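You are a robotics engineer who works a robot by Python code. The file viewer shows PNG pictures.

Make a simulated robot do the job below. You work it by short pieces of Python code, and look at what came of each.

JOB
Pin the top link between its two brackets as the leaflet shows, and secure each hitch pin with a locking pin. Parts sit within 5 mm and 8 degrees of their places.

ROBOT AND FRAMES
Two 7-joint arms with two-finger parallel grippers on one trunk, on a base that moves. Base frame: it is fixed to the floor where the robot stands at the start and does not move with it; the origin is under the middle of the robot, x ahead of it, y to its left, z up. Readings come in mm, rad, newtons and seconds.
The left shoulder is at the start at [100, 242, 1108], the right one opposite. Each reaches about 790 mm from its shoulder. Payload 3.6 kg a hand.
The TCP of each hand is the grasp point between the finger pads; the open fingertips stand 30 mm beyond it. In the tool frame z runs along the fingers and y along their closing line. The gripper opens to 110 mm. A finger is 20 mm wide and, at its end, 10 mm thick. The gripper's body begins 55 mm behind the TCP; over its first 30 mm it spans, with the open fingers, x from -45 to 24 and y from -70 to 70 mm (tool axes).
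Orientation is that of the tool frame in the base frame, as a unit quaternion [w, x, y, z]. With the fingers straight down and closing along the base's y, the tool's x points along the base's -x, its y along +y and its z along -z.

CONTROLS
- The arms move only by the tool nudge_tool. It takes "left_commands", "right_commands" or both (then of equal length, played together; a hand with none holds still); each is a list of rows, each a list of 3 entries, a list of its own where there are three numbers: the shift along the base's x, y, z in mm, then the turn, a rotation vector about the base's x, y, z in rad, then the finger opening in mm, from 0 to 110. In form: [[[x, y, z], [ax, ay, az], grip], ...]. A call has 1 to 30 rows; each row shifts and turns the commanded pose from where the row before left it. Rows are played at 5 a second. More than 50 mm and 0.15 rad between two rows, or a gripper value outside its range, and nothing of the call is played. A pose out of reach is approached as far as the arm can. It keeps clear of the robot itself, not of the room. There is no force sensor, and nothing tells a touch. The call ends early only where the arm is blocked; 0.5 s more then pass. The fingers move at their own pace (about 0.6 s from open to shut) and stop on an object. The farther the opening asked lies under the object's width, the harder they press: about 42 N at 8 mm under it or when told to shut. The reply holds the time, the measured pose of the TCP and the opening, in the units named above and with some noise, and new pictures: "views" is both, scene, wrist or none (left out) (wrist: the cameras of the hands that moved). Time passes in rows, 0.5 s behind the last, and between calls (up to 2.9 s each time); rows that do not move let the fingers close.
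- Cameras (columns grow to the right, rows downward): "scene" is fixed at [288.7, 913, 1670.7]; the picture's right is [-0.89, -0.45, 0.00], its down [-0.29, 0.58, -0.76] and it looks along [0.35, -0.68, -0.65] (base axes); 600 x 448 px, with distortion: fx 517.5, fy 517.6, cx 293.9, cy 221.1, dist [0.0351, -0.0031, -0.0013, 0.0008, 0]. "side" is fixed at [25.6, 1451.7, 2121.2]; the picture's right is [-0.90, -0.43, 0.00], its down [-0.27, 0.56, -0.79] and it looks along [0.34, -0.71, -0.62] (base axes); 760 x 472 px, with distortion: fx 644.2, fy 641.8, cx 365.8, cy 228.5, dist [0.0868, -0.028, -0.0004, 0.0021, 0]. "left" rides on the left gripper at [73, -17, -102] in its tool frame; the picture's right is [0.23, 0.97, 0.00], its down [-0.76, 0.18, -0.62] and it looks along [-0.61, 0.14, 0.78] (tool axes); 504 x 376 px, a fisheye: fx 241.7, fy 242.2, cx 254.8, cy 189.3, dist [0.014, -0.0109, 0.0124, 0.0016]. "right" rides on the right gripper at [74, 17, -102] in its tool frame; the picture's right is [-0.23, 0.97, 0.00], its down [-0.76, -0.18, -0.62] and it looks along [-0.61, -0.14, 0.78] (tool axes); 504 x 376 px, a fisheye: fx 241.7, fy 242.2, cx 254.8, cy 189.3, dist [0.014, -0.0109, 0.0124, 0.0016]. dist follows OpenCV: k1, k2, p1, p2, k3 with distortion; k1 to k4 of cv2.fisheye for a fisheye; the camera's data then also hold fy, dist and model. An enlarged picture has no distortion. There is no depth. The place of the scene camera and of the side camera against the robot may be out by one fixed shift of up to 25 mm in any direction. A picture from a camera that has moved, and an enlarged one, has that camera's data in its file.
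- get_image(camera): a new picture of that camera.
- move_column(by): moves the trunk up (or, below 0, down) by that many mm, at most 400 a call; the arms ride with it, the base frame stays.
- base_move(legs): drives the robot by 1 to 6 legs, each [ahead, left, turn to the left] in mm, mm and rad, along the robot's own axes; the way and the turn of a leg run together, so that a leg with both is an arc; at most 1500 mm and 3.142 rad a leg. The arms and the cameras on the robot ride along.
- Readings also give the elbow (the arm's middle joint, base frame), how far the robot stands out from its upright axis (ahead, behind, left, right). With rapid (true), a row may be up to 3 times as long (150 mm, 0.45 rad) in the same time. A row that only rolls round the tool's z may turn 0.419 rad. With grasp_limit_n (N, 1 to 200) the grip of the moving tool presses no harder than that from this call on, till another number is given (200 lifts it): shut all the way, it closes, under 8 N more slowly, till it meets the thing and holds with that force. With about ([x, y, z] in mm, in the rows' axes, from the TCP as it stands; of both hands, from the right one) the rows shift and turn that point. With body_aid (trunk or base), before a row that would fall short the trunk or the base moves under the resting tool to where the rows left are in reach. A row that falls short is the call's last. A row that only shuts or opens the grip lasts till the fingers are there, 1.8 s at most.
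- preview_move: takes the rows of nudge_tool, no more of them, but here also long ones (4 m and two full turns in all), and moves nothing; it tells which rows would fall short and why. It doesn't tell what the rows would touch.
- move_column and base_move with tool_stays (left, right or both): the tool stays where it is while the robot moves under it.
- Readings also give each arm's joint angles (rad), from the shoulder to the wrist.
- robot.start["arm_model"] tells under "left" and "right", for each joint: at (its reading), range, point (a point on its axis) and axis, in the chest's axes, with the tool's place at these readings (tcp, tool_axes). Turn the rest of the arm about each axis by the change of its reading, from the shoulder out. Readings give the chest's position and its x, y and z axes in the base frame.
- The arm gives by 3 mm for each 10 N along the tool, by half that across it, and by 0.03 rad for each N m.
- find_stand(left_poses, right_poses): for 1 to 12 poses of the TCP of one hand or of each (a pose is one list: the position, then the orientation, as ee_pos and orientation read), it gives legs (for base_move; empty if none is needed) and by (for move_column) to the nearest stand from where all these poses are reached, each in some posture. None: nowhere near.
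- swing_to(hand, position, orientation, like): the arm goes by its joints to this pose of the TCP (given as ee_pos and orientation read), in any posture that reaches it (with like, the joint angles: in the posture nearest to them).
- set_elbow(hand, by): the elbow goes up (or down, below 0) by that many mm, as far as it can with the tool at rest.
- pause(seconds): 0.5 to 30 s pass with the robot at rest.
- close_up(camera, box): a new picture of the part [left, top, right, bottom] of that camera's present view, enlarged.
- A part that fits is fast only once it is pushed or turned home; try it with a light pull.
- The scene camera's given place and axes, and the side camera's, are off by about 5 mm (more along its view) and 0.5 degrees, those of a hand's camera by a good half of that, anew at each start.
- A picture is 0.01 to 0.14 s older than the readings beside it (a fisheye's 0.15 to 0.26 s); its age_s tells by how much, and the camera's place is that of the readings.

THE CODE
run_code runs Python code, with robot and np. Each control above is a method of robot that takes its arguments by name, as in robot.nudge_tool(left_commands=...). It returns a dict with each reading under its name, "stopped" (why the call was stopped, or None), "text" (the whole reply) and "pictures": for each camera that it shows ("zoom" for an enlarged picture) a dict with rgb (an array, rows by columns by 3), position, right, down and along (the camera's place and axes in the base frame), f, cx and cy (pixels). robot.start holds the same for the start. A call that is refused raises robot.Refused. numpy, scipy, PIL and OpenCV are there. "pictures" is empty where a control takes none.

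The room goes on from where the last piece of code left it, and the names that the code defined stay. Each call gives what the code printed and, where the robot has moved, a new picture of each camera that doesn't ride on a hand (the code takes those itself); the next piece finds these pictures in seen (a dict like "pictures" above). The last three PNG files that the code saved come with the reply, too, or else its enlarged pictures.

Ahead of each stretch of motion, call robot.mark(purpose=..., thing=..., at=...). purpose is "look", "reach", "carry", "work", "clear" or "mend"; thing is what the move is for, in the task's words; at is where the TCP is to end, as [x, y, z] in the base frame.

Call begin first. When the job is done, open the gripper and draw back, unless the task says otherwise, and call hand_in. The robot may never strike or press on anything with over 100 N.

Request:
begin()

```text
The code runs in /workdir/runs/start0.
time_s: 0.0
left_ee_pos: [320.7, 137.4, 1188.0]
left_orientation: [0.0, -0.002, 1.0, 0.0]
left_grip_width: 109.9
left_joint angles: [2.426, 0.642, -1.271, 2.042, -1.679, 2.395, -2.436]
left_elbow: [311.1, 404.7, 1271.7]
right_ee_pos: [314.7, -149.8, 1218.1]
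right_orientation: [-0.001, 0.0, 1.0, 0.0]
right_grip_width: 110.2
right_joint angles: [2.525, 0.665, -1.3, 1.97, -1.679, 2.487, -2.562]
right_elbow: [288.6, -413.5, 1287.0]
trunk travel left (down, up): [-225.0, 538.0]
robot x, y, heading: [5.7, -2.1, -0.0]
stands out: [389.0, 270.0, 475.0, 480.0]
chest position: [80.3, -0.8, 1112.3]
chest axes: [[0.9747, 0.0, -0.2233], [0.0, 1.0, 0.0], [0.2233, 0.0, 0.9747]]
at 0 s; pictures: scene, side
```

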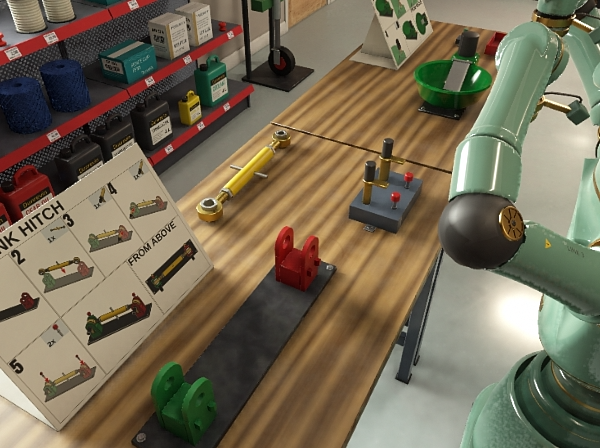

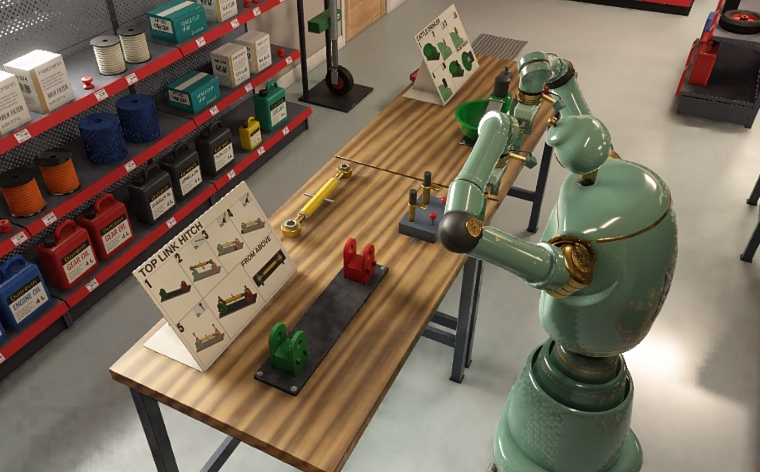

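```python
from PIL import Image
import cv2
print(robot.start.keys())
def save(p,name,scale=1):
    im=Image.fromarray(p['rgb'])
    if scale!=1: im=im.resize((int(im.width*scale),int(im.height*scale)),Image.LANCZOS)
    im.save(name)
def zoom(cam,box,name=None):
    r=robot.close_up(camera=cam,box=box)
    p=r['pictures']['zoom']
    if name: save(p,name)
    return p
z1=zoom('side',[125,170,305,380],'a.png')
z2=zoom('scene',[0,135,220,435],'b.png')
print({k:(v if k!='rgb' else v.shape) for k,v in z1.items()})
print(robot.start['arm_model'])
print({k:(v if k!='rgb' else v.shape) for k,v in robot.start['pictures']['side'].items()})
```

```text
dict_keys(['stopped', 'text', 'time_s', 'left_ee_pos', 'left_orientation', 'left_grip_width', 'left_joint angles', 'left_elbow', 'right_ee_pos', 'right_orientation', 'right_grip_width', 'right_joint angles', 'right_elbow', 'trunk travel left (down, up)', 'robot x, y, heading', 'stands out', 'chest position', 'chest axes', 'pictures', 'arm_model'])
{'position': array([  25.6, 1451.7, 2121.2]), 'right': array([-0.902 , -0.4317,  0.    ]), 'down': array([-0.2665,  0.5568, -0.7867]), 'along': array([ 0.3396, -0.7096, -0.6173]), 'f': 1449.8, 'cx': 716.6, 'cy': 131.9, 'age_s': 0.095, 'rgb': (473, 760, 3)}
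{'left': {'at': [2.42601, 0.64246, -1.27025, 2.04204, -1.6797, 2.39424, -2.43648], 'range': [[-1.15192, 2.96706], [-0.40143, 2.56563], [-2.56563, 2.56563], [0.03491, 2.51327], [-2.86234, 2.86234], [-2.86234, 2.86234], [-3.00197, 3.00197]], 'point': [[19.4, 173.7, 0.2], [19.4, 241.7, 0.2], [68.5, 297.8, 56.7], [187.5, 406.4, 207.0], [193.7, 324.0, 257.2], [173.5, 137.2, 312.7], [185.8, 137.3, 259.1]], 'axis': [[0.0, -1.0, 0.0], [-0.7551, 0.0, 0.6556], [-0.5249, -0.5992, -0.6045], [0.8376, -0.237, -0.4923], [0.1031, 0.9534, -0.2835], [0.4346, 0.6599, 0.6129], [-0.2232, -0.0005, 0.9748]], 'slides': [False, False, False, False, False, False, False], 'tcp': [215.9, 137.3, 127.5], 'tool_axes': [[-0.9748, -0.0011, -0.2232], [-0.0012, 1.0, 0.0002], [0.2232, 0.0005, -0.9748]]}, 'right': {'at': [2.52479, 0.66497, -1.30044, 1.9703, -1.67883, 2.4864, -2.56249], 'range': [[-1.15192, 2.96706], [-0.40143, 2.56563], [-2.56563, 2.56563], [0.03491, 2.51327], [-2.86234, 2.86234], [-2.86234, 2.86234], [-3.00197, 3.00197]], 'point': [[19.4, -173.7, 0.2], [19.4, -241.7, 0.2], [61.9, -299.5, 60.3], [164.9, -412.1, 219.2], [173.0, -333.6, 275.0], [161.0, -149.7, 341.4], [173.2, -149.7, 287.8]], 'axis': [[0.0, -1.0, 0.0], [0.816, 0.0, -0.578], [0.4549, -0.617, 0.6422], [-0.8817, -0.2102, 0.4225], [-0.0611, 0.9386, 0.3394], [-0.3511, 0.7245, -0.5931], [0.2227, 0.0002, -0.9749]], 'slides': [False, False, False, False, False, False, False], 'tcp': [203.3, -149.7, 156.2], 'tool_axes': [[-0.9749, -0.0006, -0.2227], [-0.0006, 1.0, 0.0], [0.2227, 0.0002, -0.9749]]}}
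{'position': array([  25.6, 1451.7, 2121.2]), 'right': array([-0.902 , -0.4317,  0.    ]), 'down': array([-0.2665,  0.5568, -0.7867]), 'along': array([ 0.3396, -0.7096, -0.6173]), 'f': 644.2, 'cx': 365.8, 'cy': 228.5, 'fy': 641.8, 'dist': array([ 0.0868, -0.028 , -0.0004,  0.0021,  0.    ]), 'model': 'radial', 'age_s': 0.095, 'rgb': (472, 760, 3)}
at 0 s; pictures: a.png, b.png
```

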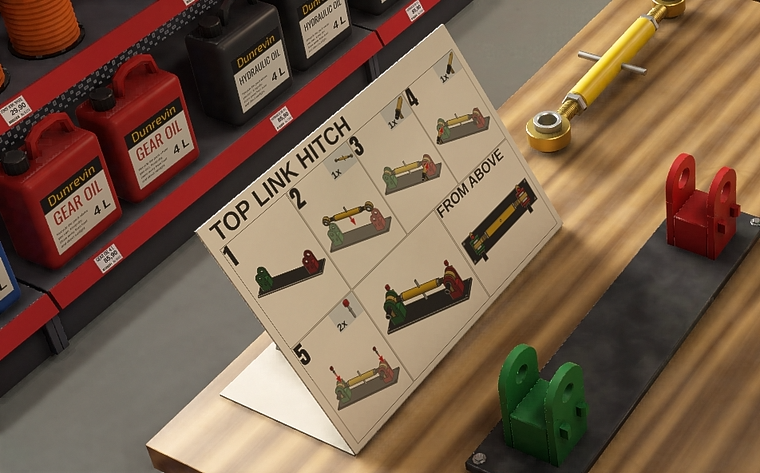

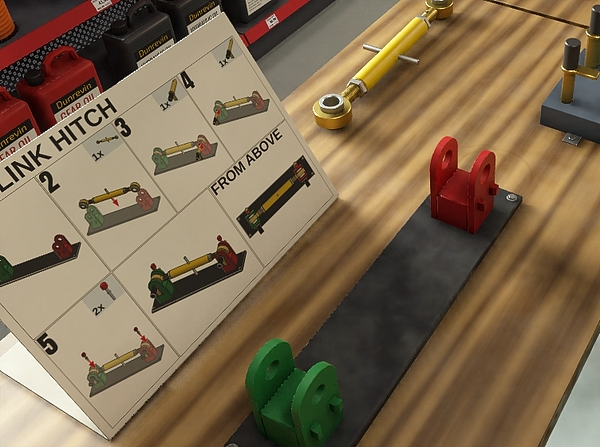

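```python
z1=zoom('scene',[60,160,190,260],'a.png')
z2=zoom('scene',[75,230,205,350],'b.png')
z3=zoom('scene',[10,310,120,410],'c.png')
```

```text
at 0 s; pictures: a.png, b.png, c.png
```

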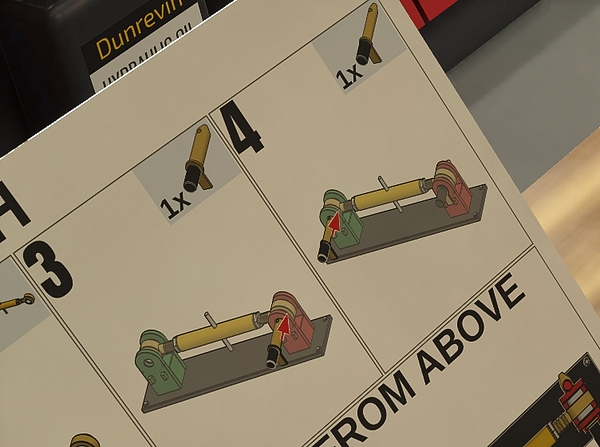

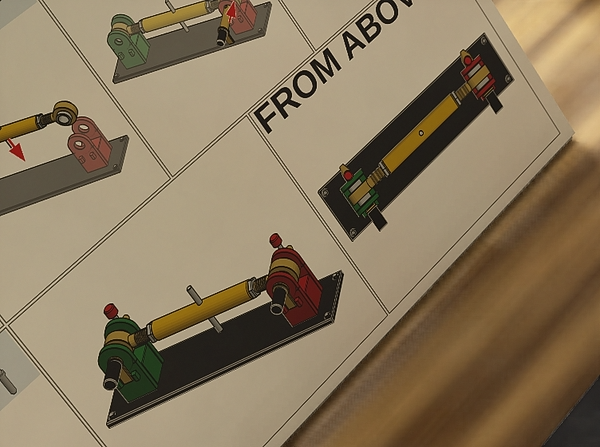

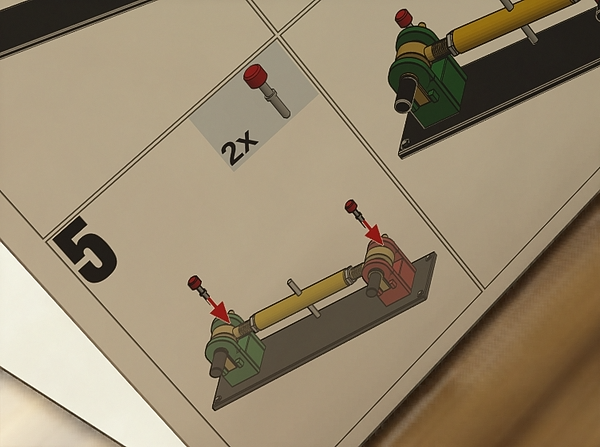

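```python
z1=zoom('scene',[335,130,435,235],'a.png')
z2=zoom('scene',[180,120,305,230],'b.png')
z3=zoom('scene',[250,215,350,300],'c.png')
```

```text
at 0 s; pictures: a.png, b.png, c.png
```

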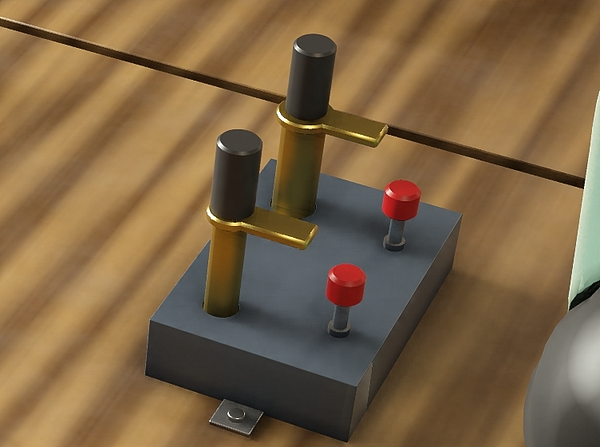

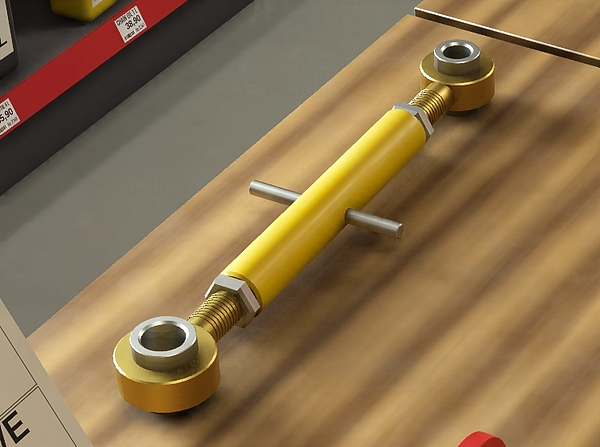

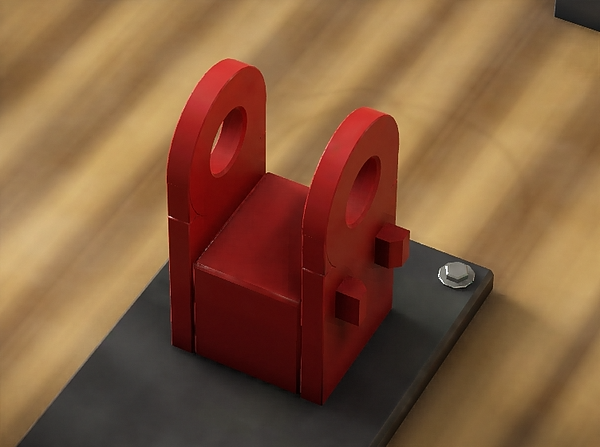

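```python
z4=zoom('side',[385,160,465,250],'a.png')
z5=zoom('side',[270,155,365,245],'b.png')
z6=zoom('scene',[125,350,240,448],'c.png')
```

```text
at 0 s; pictures: a.png, b.png, c.png
```

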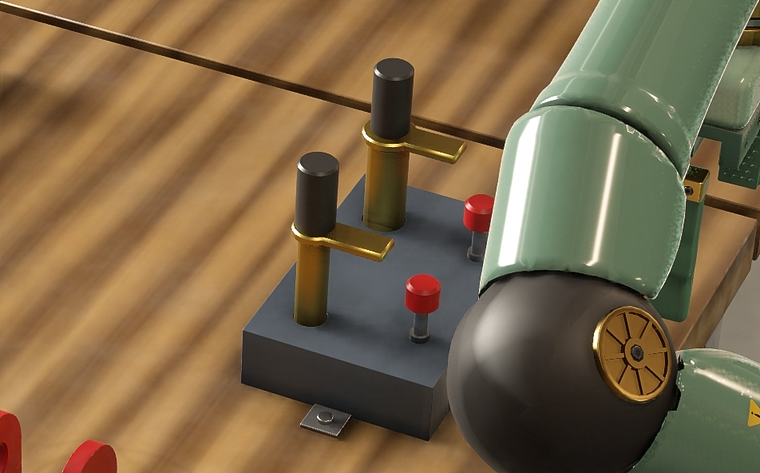

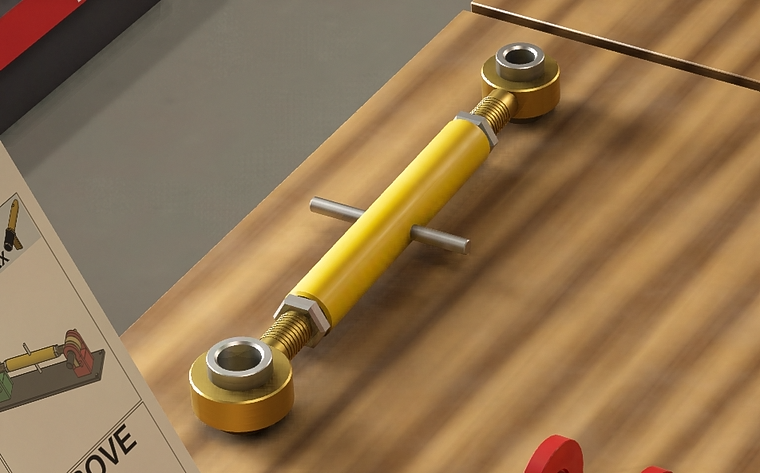

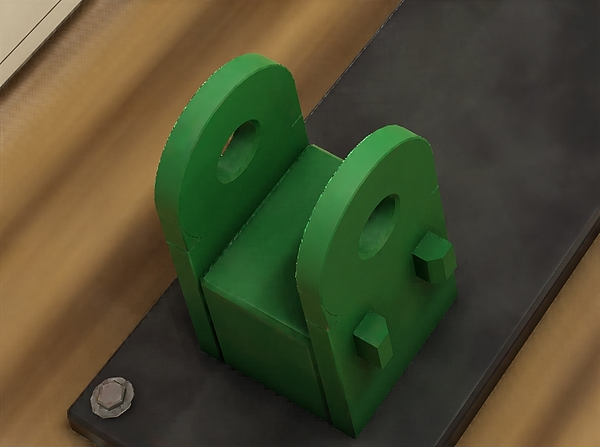

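```python
L0=robot.get_image(camera='left')['pictures']['left']; R0=robot.get_image(camera='right')['pictures']['right']
save(L0,'a.png',2); save(R0,'b.png',2)
print({k:(v if k!='rgb' else v.shape) for k,v in L0.items()})
print({k:(v if k!='rgb' else v.shape) for k,v in R0.items()})
```

```text
{'position': array([ 246.9,  120.5, 1291.6]), 'right': array([-2.281e-01,  9.737e-01, -7.000e-04]), 'down': array([0.7618, 0.179 , 0.6226]), 'along': array([ 0.6063,  0.1415, -0.7825]), 'f': 241.7, 'cx': 254.8, 'cy': 189.3, 'fy': 242.2, 'dist': array([ 0.014 , -0.0109,  0.0124,  0.0016]), 'model': 'fisheye', 'age_s': 0.19, 'rgb': (376, 504, 3)}
{'position': array([ 240.3, -131.9, 1321.7]), 'right': array([2.268e-01, 9.739e-01, 1.000e-04]), 'down': array([ 0.7615, -0.1774,  0.6235]), 'along': array([ 0.6073, -0.1413, -0.7818]), 'f': 241.7, 'cx': 254.8, 'cy': 189.3, 'fy': 242.2, 'dist': array([ 0.014 , -0.0109,  0.0124,  0.0016]), 'model': 'fisheye', 'age_s': 0.236, 'rgb': (376, 504, 3)}
at 0 s; pictures: a.png, b.png
```

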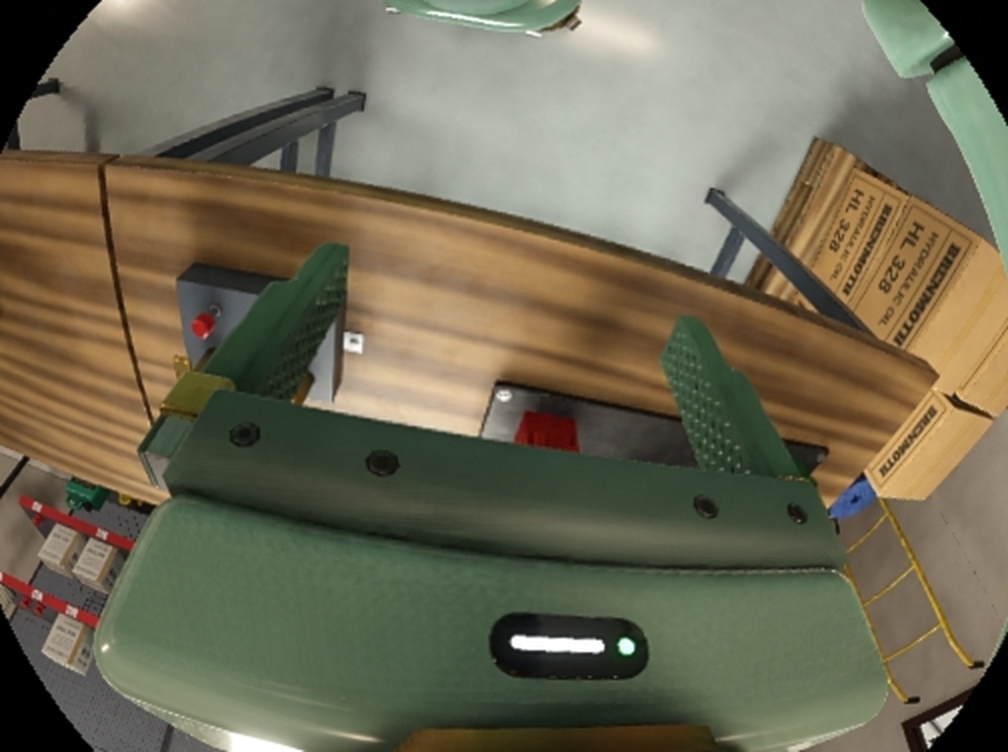

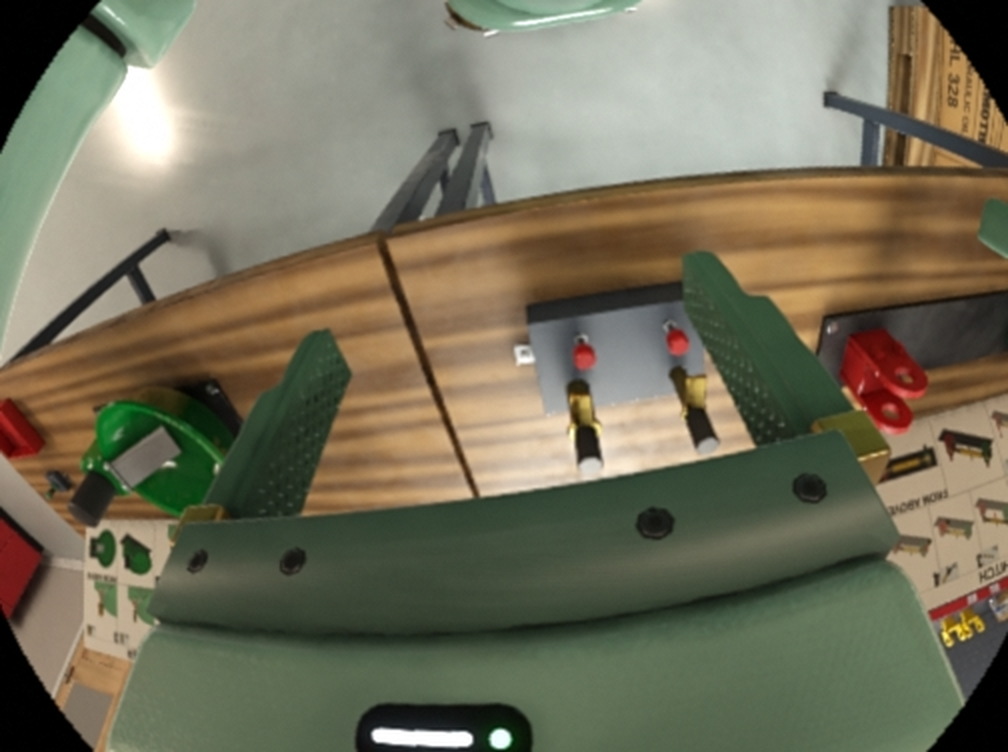

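```python
from scipy.spatial.transform import Rotation as Rot
from scipy.optimize import least_squares
from PIL import ImageDraw
np.set_printoptions(precision=2,suppress=True,linewidth=160)
def ray(p,u,v):
    m=p.get('model')
    K=np.array([[p['f'],0,p['cx']],[0,p.get('fy',p['f']),p['cy']],[0,0,1.]])
    if m=='fisheye':
        x,y=cv2.fisheye.undistortPoints(np.array([[[u,v]]],float),K,np.array(p['dist'],float))[0,0]
    elif m=='radial':
        x,y=cv2.undistortPoints(np.array([[[u,v]]],float),K,np.array(p['dist'],float))[0,0]
    else:
        x,y=(u-p['cx'])/p['f'],(v-p['cy'])/p['f']
    d=x*np.array(p['right'])+y*np.array(p['down'])+np.array(p['along'])
    return np.array(p['position'],float),d/np.linalg.norm(d)
def proj(p,X):
    X=np.atleast_2d(np.array(X,float))
    Rm=np.array([p['right'],p['down'],p['along']])
    c=(X-np.array(p['position']))@Rm.T
    m=p.get('model')
    K=np.array([[p['f'],0,p['cx']],[0,p.get('fy',p['f']),p['cy']],[0,0,1.]])
    if m=='fisheye':
        return cv2.fisheye.projectPoints(c[None],np.zeros(3),np.zeros(3),K,np.array(p['dist'],float))[0][0]
    if m=='radial':
        return cv2.projectPoints(c,np.zeros(3),np.zeros(3),K,np.array(p['dist'],float))[0][:,0]
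    return np.stack([p['cx']+p['f']*c[:,0]/c[:,2],p['cy']+p['f']*c[:,1]/c[:,2]],1)
def onz(p,u,v,z):
    o,d=ray(p,u,v); return o+d*(z-o[2])/d[2]
def tri(obs):
    A=np.zeros((3,3));b=np.zeros(3);rs=[ray(*o) for o in obs]
    for o,d in rs:
        M=np.eye(3)-np.outer(d,d);A+=M;b+=M@o
    X=np.linalg.solve(A,b)
    return X,np.array([np.linalg.norm(np.cross(X-o,d)) for o,d in rs])
Z={}
Z['s_blk']=z1;Z['s_link']=z2;Z['s_red']=z3;Z['d_blk']=z4;Z['d_link']=z5;Z['s_grn']=z6
Z['r_blk']=zoom('right',[250,130,375,245],'a.png')
Z['r_red']=zoom('right',[400,140,504,235],'b.png')
Z['l_red']=zoom('left',[230,170,310,240],'c.png')
```

```text
at 0 s; pictures: a.png, b.png, c.png
```

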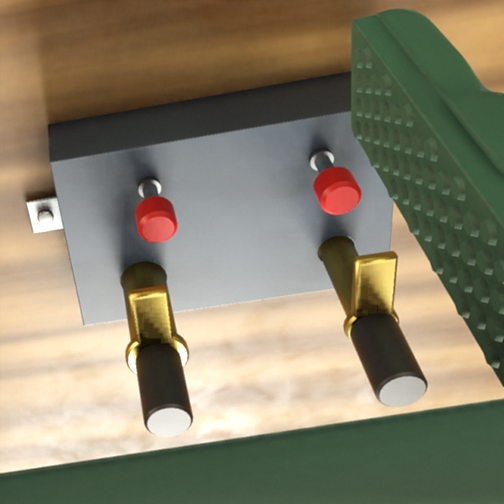

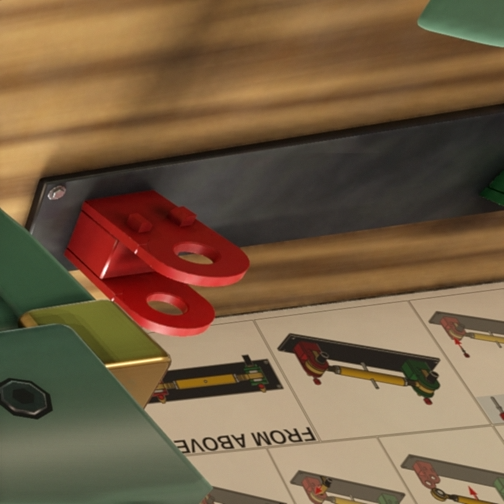

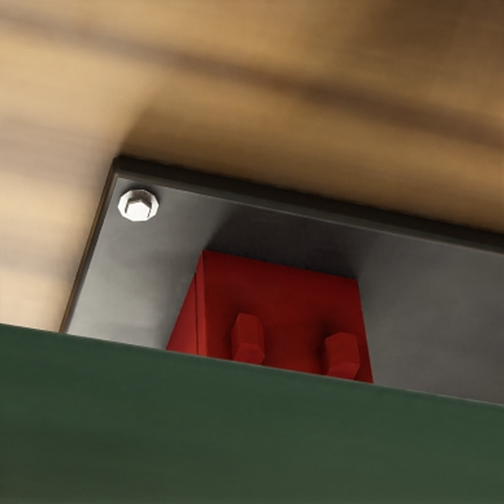

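```python
pts={
'thin_top':[('s_blk',239,142),('r_blk',402,390),('d_blk',318,163)],
'thick_top':[('s_blk',315,45),('r_blk',168,421),('d_blk',394,69)],
'knobA':[('s_blk',346,273),('r_blk',338,198),('d_blk',423,283)],
'knobB':[('s_blk',402,189),('r_blk',157,226),('d_blk',481,202)],
'blk_c1':[('s_blk',462,213),('r_blk',52,162)],
'blk_c1b':[('s_blk',451,267),('r_blk',49,126)],
'blk_c2':[('s_blk',274,159),('r_blk',85,325)],
'bolt':[('s_red',457,270),('r_red',57,193),('l_red',139,208)],
'redhole_out':[('s_red',364,190),('r_red',196,254)],
'redhole_far_in':[('s_red',228,142),('r_red',167,303)],
'platecorner':[('s_red',493,272),('r_red',43,180),('l_red',117,174)],
}
for k,o in pts.items():
    X,e=tri([(Z[a],u,v) for a,u,v in o]); print(k,X,e)
    if len(o)==3: print('    ',tri([(Z[a],u,v) for a,u,v in o[:2]]),tri([(Z[a],u,v) for a,u,v in o[1:]]))
```

```text
thin_top [ 577.42  -22.64 1029.98] [7.64 6.58 1.91]
     (array([ 578.43,  -22.03, 1028.62]), array([7.01, 7.01])) (array([ 578.53,  -24.05, 1033.73]), array([2.85, 2.85]))
thick_top [ 574.19 -133.2  1029.43] [7.84 7.05 1.45]
     (array([ 575.03, -133.01, 1028.32]), array([7.39, 7.39])) (array([ 575.36, -134.19, 1033.35]), array([3.17, 3.17]))
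knobA [513.18 -32.22 958.88] [6.88 5.71 2.51]
     (array([514.39, -31.51, 956.74]), array([6.09, 6.09])) (array([514.2 , -33.56, 962.65]), array([2.51, 2.51]))
knobB [ 510.36 -121.88  958.71] [7.23 5.51 2.71]
     (array([ 511.46, -121.55,  956.25]), array([6.18, 6.18])) (array([ 511.27, -122.75,  962.96]), array([2.12, 2.12]))
blk_c1 [ 485.25 -169.81  917.43] [6.69 6.69]
blk_c1b [ 485.96 -170.54  877.15] [6.98 6.98]
blk_c2 [ 602.39 -172.9   919.53] [8.13 8.13]
bolt [577.2  191.23 895.72] [6.87 5.62 1.93]
     (array([576.75, 190.37, 894.73]), array([6.17, 6.17])) (array([585.63, 193.57, 890.72]), array([1.57, 1.57]))
redhole_out [593.06 247.89 982.11] [7.06 7.06]
redhole_far_in [649.77 246.49 981.23] [6.76 6.76]
platecorner [565.99 180.65 889.99] [6.91 4.26 3.91]
     (array([564.91, 179.29, 888.02]), array([5.31, 5.31])) (array([575.23, 183.38, 883.66]), array([0.41, 0.41]))
at 0 s; pictures: none, as the robot has not moved
```

```python
Z['l_blk']=zoom('left',[75,120,195,220],'a.png')
Z['l_grn']=zoom('left',[370,195,450,265],'b.png')
Z['d_plate']=zoom('side',[245,230,400,400],'c.png')
```

```text
at 0 s; pictures: a.png, b.png, c.png
```

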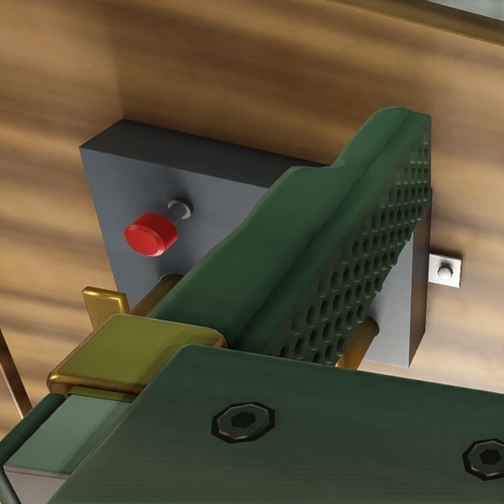

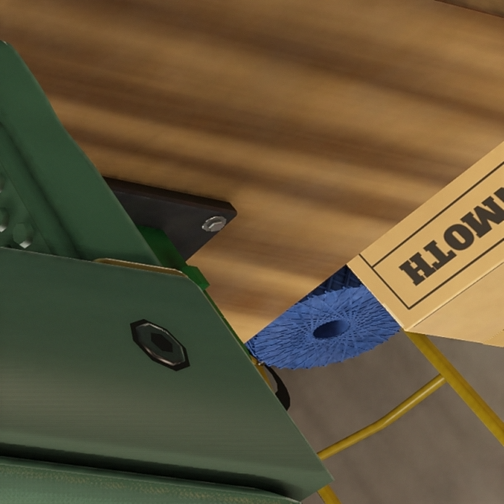

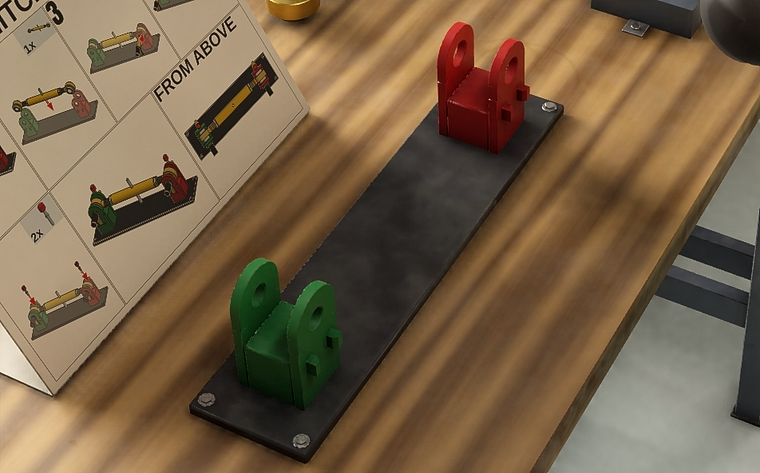

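```python
Z['d_red']=zoom('side',[325,225,405,300],'a.png')
Z['d_grn']=zoom('side',[245,315,330,400],'b.png')
Z['r_leaf']=zoom('right',[430,205,504,290],'c.png')
```

```text
at 0 s; pictures: a.png, b.png, c.png
```

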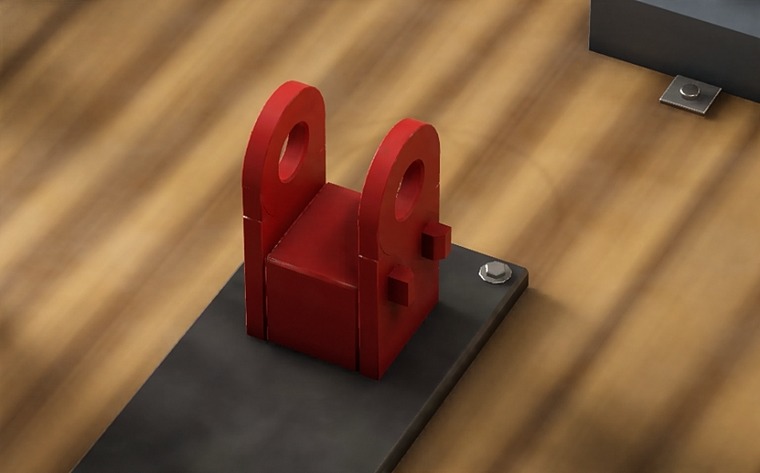

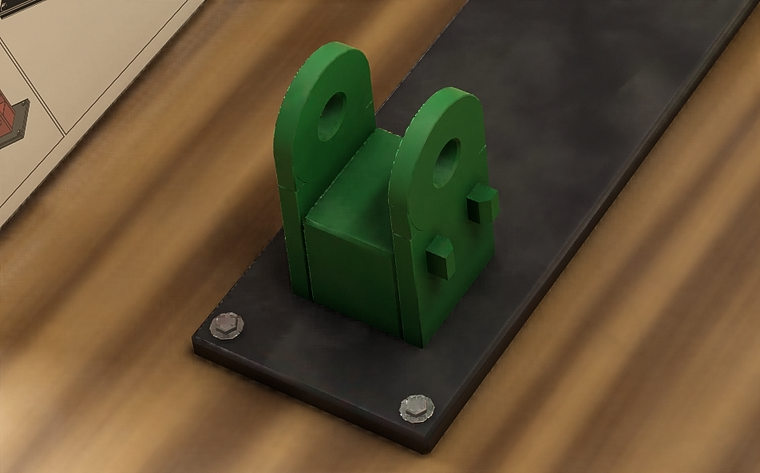

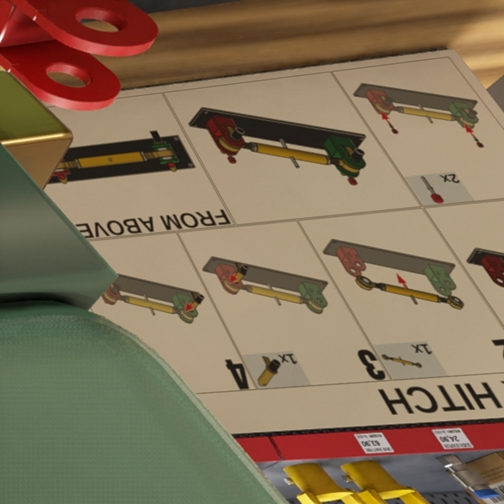

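```python
CAMOF={'s':'scene','d':'side','l':'left','r':'right'}
CAL={c:np.zeros(6) for c in ['scene','side','left','right']}; CAL['S']=np.zeros(3)
def corr(name,cal=None):
    cal=cal or CAL
    p=Z[name]; c=CAMOF[name[0]]; k=cal[c]
    Rm=np.array([p['right'],p['down'],p['along']]).T
    U,_,Vt=np.linalg.svd(Rm); Rm=U@Vt
    q=dict(p)
    pos=np.array(p['position'])+Rm@k[:3]
    if c in('scene','side'): pos=pos+cal['S']
    if name in cal: pos=pos+cal[name][:3]
    R2=Rm@Rot.from_rotvec(k[3:]*1e-3).as_matrix()
    if name in cal: R2=Rot.from_rotvec(cal[name][3:]*1e-3).as_matrix()@R2
    q.update(position=pos,right=R2[:,0],down=R2[:,1],along=R2[:,2]); return q
for k in Z: print(k,Z[k]['position'],Z[k]['along'],Z[k]['f'],Z[k]['cx'],Z[k]['cy'])
```

```text
s_blk [ 288.7  913.  1670.7] [ 0.35 -0.68 -0.65] 2205.7 -87.1 387.3
s_link [ 288.7  913.  1670.7] [ 0.35 -0.68 -0.65] 2107.4 509.0 410.6
s_red [ 288.7  913.  1670.7] [ 0.35 -0.68 -0.65] 2722.2 268.0 32.1
d_blk [  25.6 1451.7 2121.2] [ 0.34 -0.71 -0.62] 3371.9 70.9 359.5
d_link [  25.6 1451.7 2121.2] [ 0.34 -0.71 -0.62] 3375.1 632.8 385.7
s_grn [ 288.7  913.  1670.7] [ 0.35 -0.68 -0.65] 2375.7 809.0 -589.5
r_blk [ 240.3 -131.9 1321.7] [ 0.61 -0.14 -0.78] 878.9 17.8 259.4
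r_red [ 240.3 -131.9 1321.7] [ 0.61 -0.14 -0.78] 527.4 -359.8 258.3
l_red [ 246.9  120.5 1291.6] [ 0.61  0.14 -0.78] 1482.0 154.8 152.1
l_blk [ 246.9  120.5 1291.6] [ 0.61  0.14 -0.78] 729.2 688.2 327.1
l_grn [ 246.9  120.5 1291.6] [ 0.61  0.14 -0.78] 895.3 -461.4 53.7
d_plate [  25.6 1451.7 2121.2] [ 0.34 -0.71 -0.62] 1794.0 500.2 -4.3
d_red [  25.6 1451.7 2121.2] [ 0.34 -0.71 -0.62] 4047.8 384.8 22.2
d_grn [  25.6 1451.7 2121.2] [ 0.34 -0.71 -0.62] 3595.0 815.5 -482.8
r_leaf [ 240.3 -131.9 1321.7] [ 0.61 -0.14 -0.78] 574.5 -505.4 25.6
at 0 s; pictures: none, as the robot has not moved
```

```python
pts={
'thin_top':[('s_blk',239,142),('r_blk',402,390),('d_blk',318,163)],
'thick_top':[('s_blk',315,45),('r_blk',168,421),('d_blk',394,69)],
'knobA':[('s_blk',346,273),('r_blk',338,198),('d_blk',423,283)],
'knobB':[('s_blk',402,189),('r_blk',157,226),('d_blk',481,202),('l_blk',144,240)],
'c1':[('s_blk',462,213),('r_blk',52,162),('l_blk',80,147)],
'c1b':[('s_blk',451,267),('r_blk',49,126),('l_blk',124,120)],
'c2':[('s_blk',274,159),('r_blk',85,325)],
'c3':[('s_blk',150,319),('d_blk',243,329),('l_blk',409,367)],
'c3b':[('s_blk',145,375),('d_blk',241,383),('l_blk',425,333)],
'tab':[('s_blk',236,412),('d_blk',325,416),('l_blk',446,272),('d_red',690,89)],
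'bolt1':[('s_red',457,270),('r_red',57,193),('l_red',139,208),('d_red',495,269)],
'bolt2':[('l_grn',214,225),('d_grn',416,406)],
'bolt3':[('s_grn',112,396),('d_grn',226,323)],
'rb1':[('s_red',323,404),('d_red',380,379),('l_red',357,279)],
'rb2':[('s_red',392,308),('d_red',439,301),('l_red',203,251),('r_red',84,202)],
'redhole_out':[('s_red',364,190),('r_red',196,254),('d_red',410,190)],
'redhole_far_in':[('s_red',228,142),('r_red',167,303),('d_red',294,151)],
'grnhole_out':[('s_grn',379,226),('d_grn',447,163)],
'grnhole_far_in':[('s_grn',238,151),('d_grn',332,117)],
}
names=list(pts)
X0=np.array([tri([(Z[a],u,v) for a,u,v in pts[k]])[0] for k in names])
cams=['scene','side','left','right']
def unpack(x):
    cal={c:x[6*i:6*i+6] for i,c in enumerate(cams)}; cal['S']=x[24:27]
    return cal,dict(zip(names,x[27:].reshape(-1,3)))
def res(x):
    cal,P=unpack(x); r=[]
    C={k:corr(k,cal) for k in Z}
    for k in names:
        for a,u,v in pts[k]: r+=list((proj(C[a],P[k])[0]-[u,v])/1.2)
    for c in ['scene','side']: r+=list(cal[c]/[4,4,7,6,6,6])
    for c in ['left','right']: r+=list(cal[c]/[2,2,3,5,5,5])
    r+=list(cal['S']/12)
    for a,b in [('thin_top','thick_top'),('knobA','knobB'),('c1','c2'),('c1','c3'),('c1b','c3b'),('bolt1','bolt2'),('bolt1','bolt3'),('rb1','rb2'),('redhole_out','redhole_far_in'),('grnhole_out','grnhole_far_in')]:
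        r.append((P[a][2]-P[b][2])/0.3)
    r+=list((P['c1']-P['c1b'])[:2]/0.3)+list((P['c3']-P['c3b'])[:2]/0.3)
    return np.array(r)
s=least_squares(res,np.r_[np.zeros(27),X0.ravel()],loss='soft_l1')
cal,P=unpack(s.x); print(cal); print(np.sqrt(np.mean(s.fun**2)))
cov=np.linalg.inv(s.jac.T@s.jac); sd=np.sqrt(np.diag(cov))[27:].reshape(-1,3)
for k,d in zip(names,sd): print(k,P[k],d)
CAL.update(cal)
```

```text
{'scene': array([-0.55, -1.3 ,  1.36,  4.95, -1.14,  2.65]), 'side': array([ 0.25,  1.16, -2.65, -0.4 , -0.68,  1.6 ]), 'left': array([-1.  ,  0.31, -6.65,  2.24, -0.68,  1.85]), 'right': array([ 1.06, -0.79,  3.19,  8.52,  3.58, -0.51]), 'S': array([1.87, 3.02, 2.61])}
0.49644648136217234
thin_top [ 579.7   -21.88 1030.23] [4.84 2.16 4.93]
thick_top [ 576.23 -132.09 1030.19] [4.93 2.5  4.94]
knobA [515.01 -31.16 959.84] [4.54 2.16 5.32]
knobB [ 511.94 -120.34  959.84] [4.56 2.49 5.32]
c1 [ 485.65 -167.79  922.04] [4.47 2.83 5.65]
c1b [ 485.78 -167.81  882.54] [4.48 2.84 5.9 ]
c2 [ 602.91 -171.34  922.08] [5.27 3.04 5.65]
c3 [609.97   7.4  922.06] [5.1  2.34 5.64]
c3b [610.     7.44 882.5 ] [5.1  2.35 5.9 ]
tab [550.82  21.57 887.98] [4.77 2.46 5.87]
bolt1 [577.96 190.41 897.02] [4.84 2.55 5.7 ]
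bolt2 [592.7  665.89 896.97] [5.12 5.56 5.71]
bolt3 [688.63 663.41 897.04] [5.69 5.58 5.7 ]
rb1 [595.03 277.19 895.1 ] [4.94 2.94 5.72]
rb2 [593.64 218.45 895.04] [4.93 2.69 5.73]
redhole_out [594.14 247.6  982.89] [4.86 2.92 5.24]
redhole_far_in [651.13 246.36 982.85] [5.19 2.98 5.25]
grnhole_out [605.17 607.67 983.09] [5.22 5.36 5.82]
grnhole_far_in [662.35 606.16 983.08] [5.58 5.38 5.82]
at 0 s; pictures: none, as the robot has not moved
```

```python
Z['s_big']=zoom('scene',[185,185,240,230],'a.png')
Z['s_small']=zoom('scene',[255,120,305,160],'b.png')
Z['s_pins']=zoom('scene',[352,134,422,214],'c.png')
```

```text
at 0 s; pictures: a.png, b.png, c.png
```

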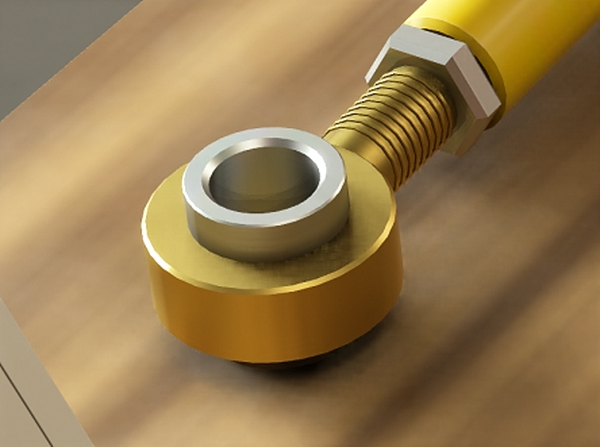

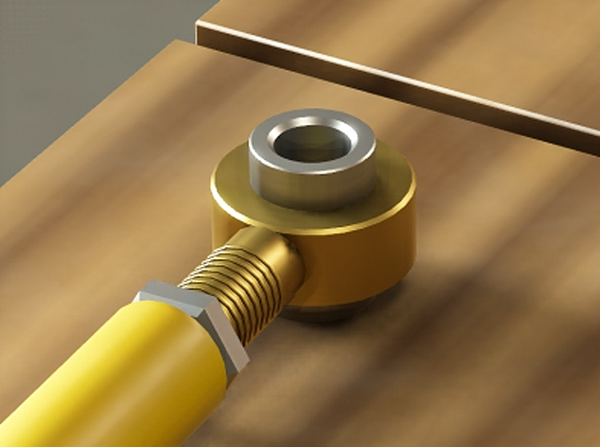

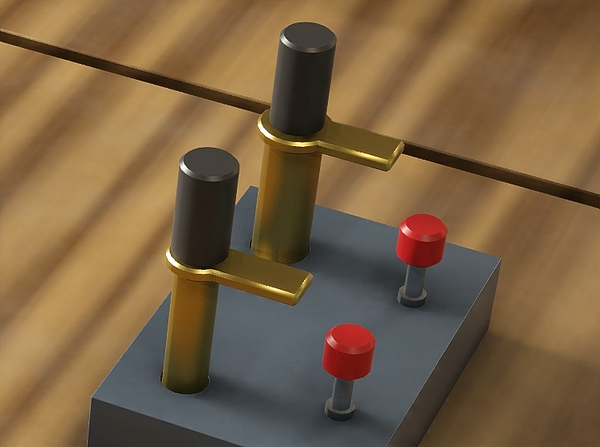

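```python
def circ(c,n,r,N=60):
    n=np.array(n,float);n/=np.linalg.norm(n)
    a=np.cross(n,[0,0,1.]) if abs(n[2])<0.9 else np.array([1.,0,0])-n*n[0]
    a/=np.linalg.norm(a);b=np.cross(n,a)
    t=np.linspace(0,2*np.pi,N+1)
    return np.array(c)+r*(np.outer(np.cos(t),a)+np.outer(np.sin(t),b))
def overlay(name,curves,fn,scale=1.5,p=None):
    p=p or corr(name)
    im=Image.fromarray(p['rgb']); im=im.resize((int(im.width*scale),int(im.height*scale)),Image.LANCZOS)
    d=ImageDraw.Draw(im)
    for c in curves:
        uv=(proj(p,c)+0.5)*scale-0.5
        if len(uv)==1: d.ellipse([uv[0,0]-2,uv[0,1]-2,uv[0,0]+2,uv[0,1]+2],outline=(0,255,255))
        else: d.line([tuple(x) for x in uv],fill=(0,255,255),width=1)
    im.save(fn)
for zt in [922,926.5,930]:
    B=onz(corr('s_big'),264.5,176,zt); S=onz(corr('s_small'),312,141,zt); print(zt,B,S,np.linalg.norm(B-S))
zt=926.5
B=onz(corr('s_big'),264.5,176,zt); S=onz(corr('s_small'),312,141,zt)
print(onz(corr('d_link'),239,358,zt),onz(corr('d_link'),520,55,zt))
ez=np.array([0,0,1.])
overlay('s_big',[circ(B,ez,12),circ(B,ez,18),circ(B-11*ez,ez,28),circ(B-33*ez,ez,28),circ(B-44*ez,ez,18)],'a.png')
overlay('s_small',[circ(S,ez,10),circ(S,ez,17),circ(S-11*ez,ez,27),circ(S-33*ez,ez,27),circ(S-44*ez,ez,17)],'b.png')
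cs=[]
for k,r in [('thin_top',9),('thick_top',11.5)]:
    T=P[k]; cs+=[circ(T,ez,9),circ(T-2*ez,ez,11),circ(T-45*ez,ez,11),circ(T-45*ez,ez,r+4),circ(T-108*ez,ez,r)]
for k in ['knobA','knobB']:
    T=P[k]; cs+=[circ(T-2*ez,ez,10),circ(T-14*ez,ez,10),circ(T-35*ez,ez,5.5)]
overlay('s_pins',cs,'c.png')
```

```text
922 [909.1  148.37 922.  ] [ 908.85 -212.33  922.  ] 360.7060155268144
926.5 [905.4  152.96 926.5 ] [ 905.15 -205.58  926.5 ] 358.5458709434029
930 [902.53 156.53 930.  ] [ 902.28 -200.34  930.  ] 356.86575848963827
[903.65 156.38 926.5 ] [ 904.34 -203.77  926.5 ]
at 0 s; pictures: a.png, b.png, c.png
```

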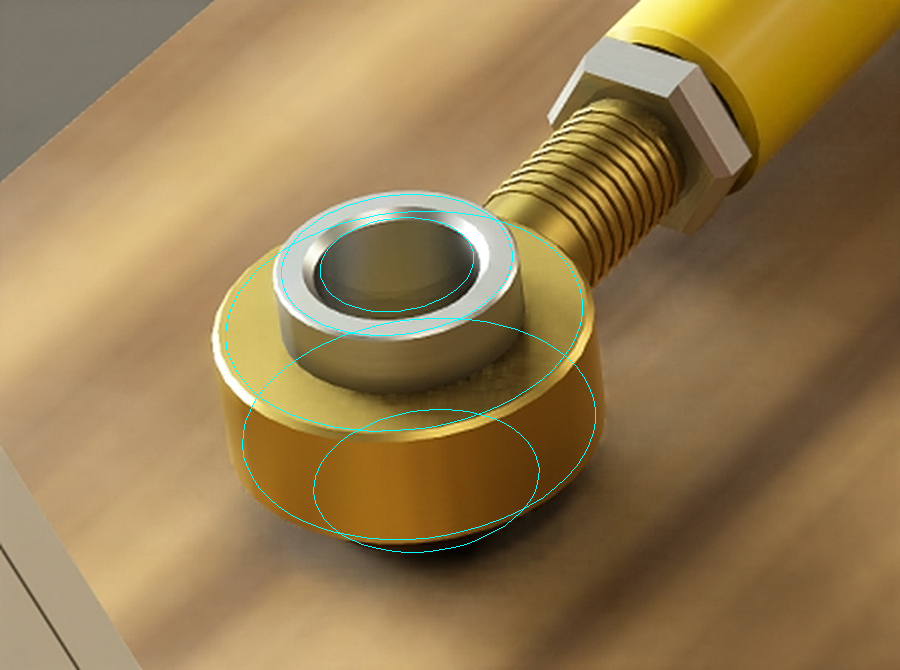

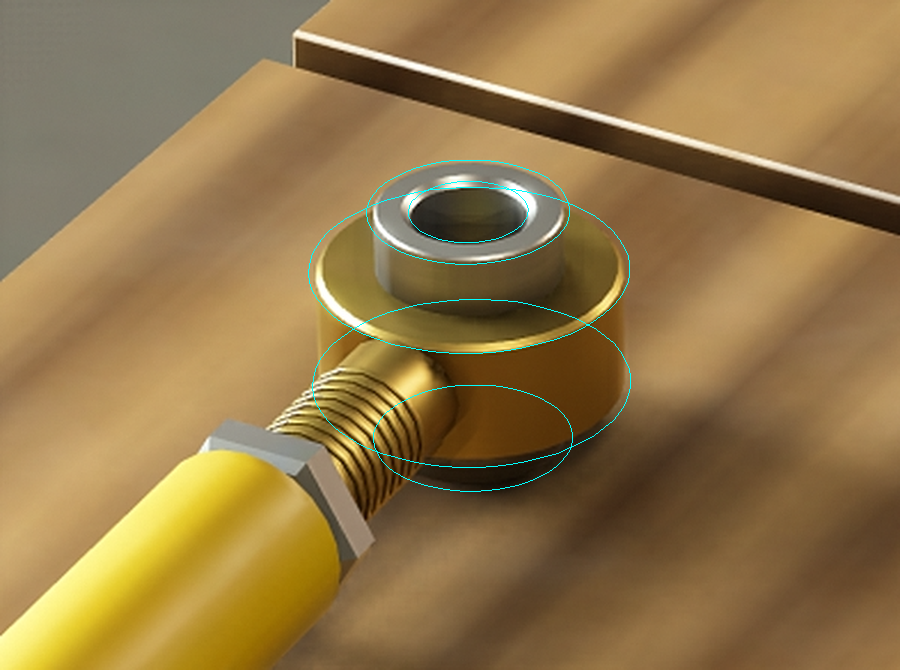

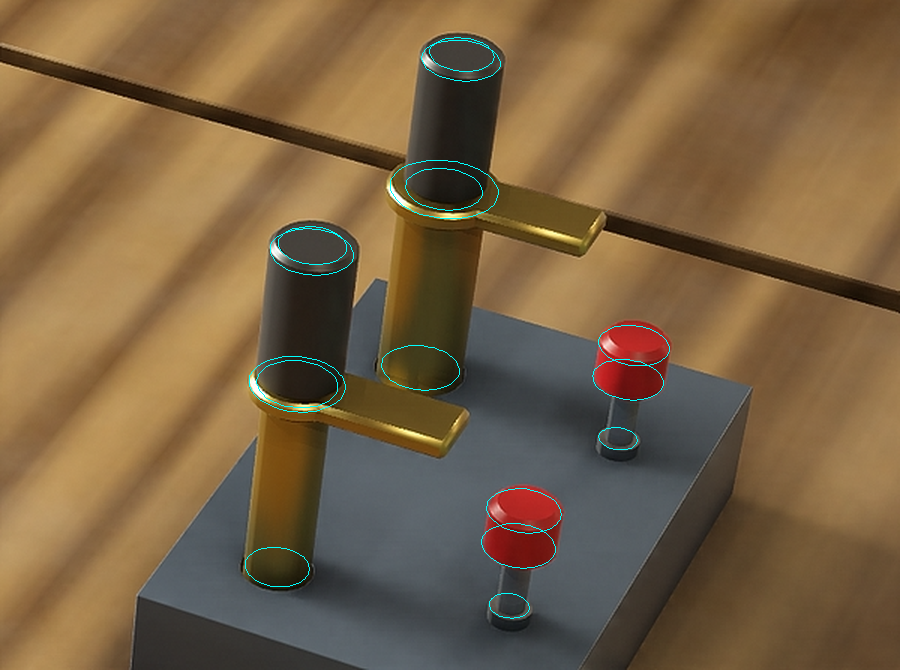

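```python
ax=np.array([1,-0.031,0]);ax/=np.linalg.norm(ax); ay=np.cross(ez,ax)
cs=[circ(P['redhole_out'],ax,13),circ(P['redhole_out'],ax,30),circ(P['redhole_out']+10*ax,ax,30),circ(P['redhole_far_in'],ax,13),circ(P['redhole_far_in'],ax,30),circ(P['redhole_far_in']+10*ax,ax,30)]
overlay('s_red',cs,'a.png')
cs=[circ(P['grnhole_out'],ax,10),circ(P['grnhole_out'],ax,30),circ(P['grnhole_out']+10*ax,ax,30),circ(P['grnhole_far_in'],ax,10),circ(P['grnhole_far_in'],ax,30),circ(P['grnhole_far_in']+10*ax,ax,30)]
overlay('s_grn',cs,'b.png')
Z['s_0']=robot.start['pictures']['scene'];Z['d_0']=robot.start['pictures']['side']
zt=882.5
for n,u,v in [('s_0',345,447),('s_0',440,248),('d_0',342,471),('d_0',468,253),('d_0',111,367),('d_0',336,156),('d_0',203,373),('d_0',297,273),('d_0',143,345),('s_0',213,268),('s_0',58,432)]:
    print(n,u,v,onz(corr(n),u,v,zt))
print('leaflet top',tri([(corr('s_0'),134,141),(corr('d_0'),245,180)]))
for z in [1050,1100,1150]: print(onz(corr('d_0'),245,180,z),onz(corr('d_0'),133,271,z))
overlay('s_link',[circ(B-22*ez+np.array([0,-d,0]),[0,1,0],16) for d in (62,180,298)]+[np.array([B-22*ez+[-50,-180,0],B-22*ez+[50,-180,0]])],'c.png')
```

```text
s_0 345 447 [402.05 528.   882.5 ]
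s_0 440 248 [388.31  12.59 882.5 ]
d_0 342 471 [399.75 796.55 882.5 ]
d_0 468 253 [385.25   7.59 882.5 ]
d_0 111 367 [1032.95  788.88  882.5 ]
d_0 336 156 [ 993.14 -309.32  882.5 ]
d_0 203 373 [820.64 711.   882.5 ]
d_0 297 273 [798.78 302.92 882.5 ]
d_0 143 345 [1011.15  701.78  882.5 ]
s_0 213 268 [805.22 293.87 882.5 ]
s_0 58 432 [819.46 710.64 882.5 ]
leaflet top (array([ 924.72,  317.72, 1176.56]), array([0.35, 0.35]))
[1044.42  166.21 1050.  ] [1064.07  624.76 1050.  ]
[ 997.04  226.27 1100.  ] [1015.76  663.49 1100.  ]
[ 949.65  286.34 1150.  ] [ 967.46  702.22 1150.  ]
at 0 s; pictures: a.png, b.png, c.png
```

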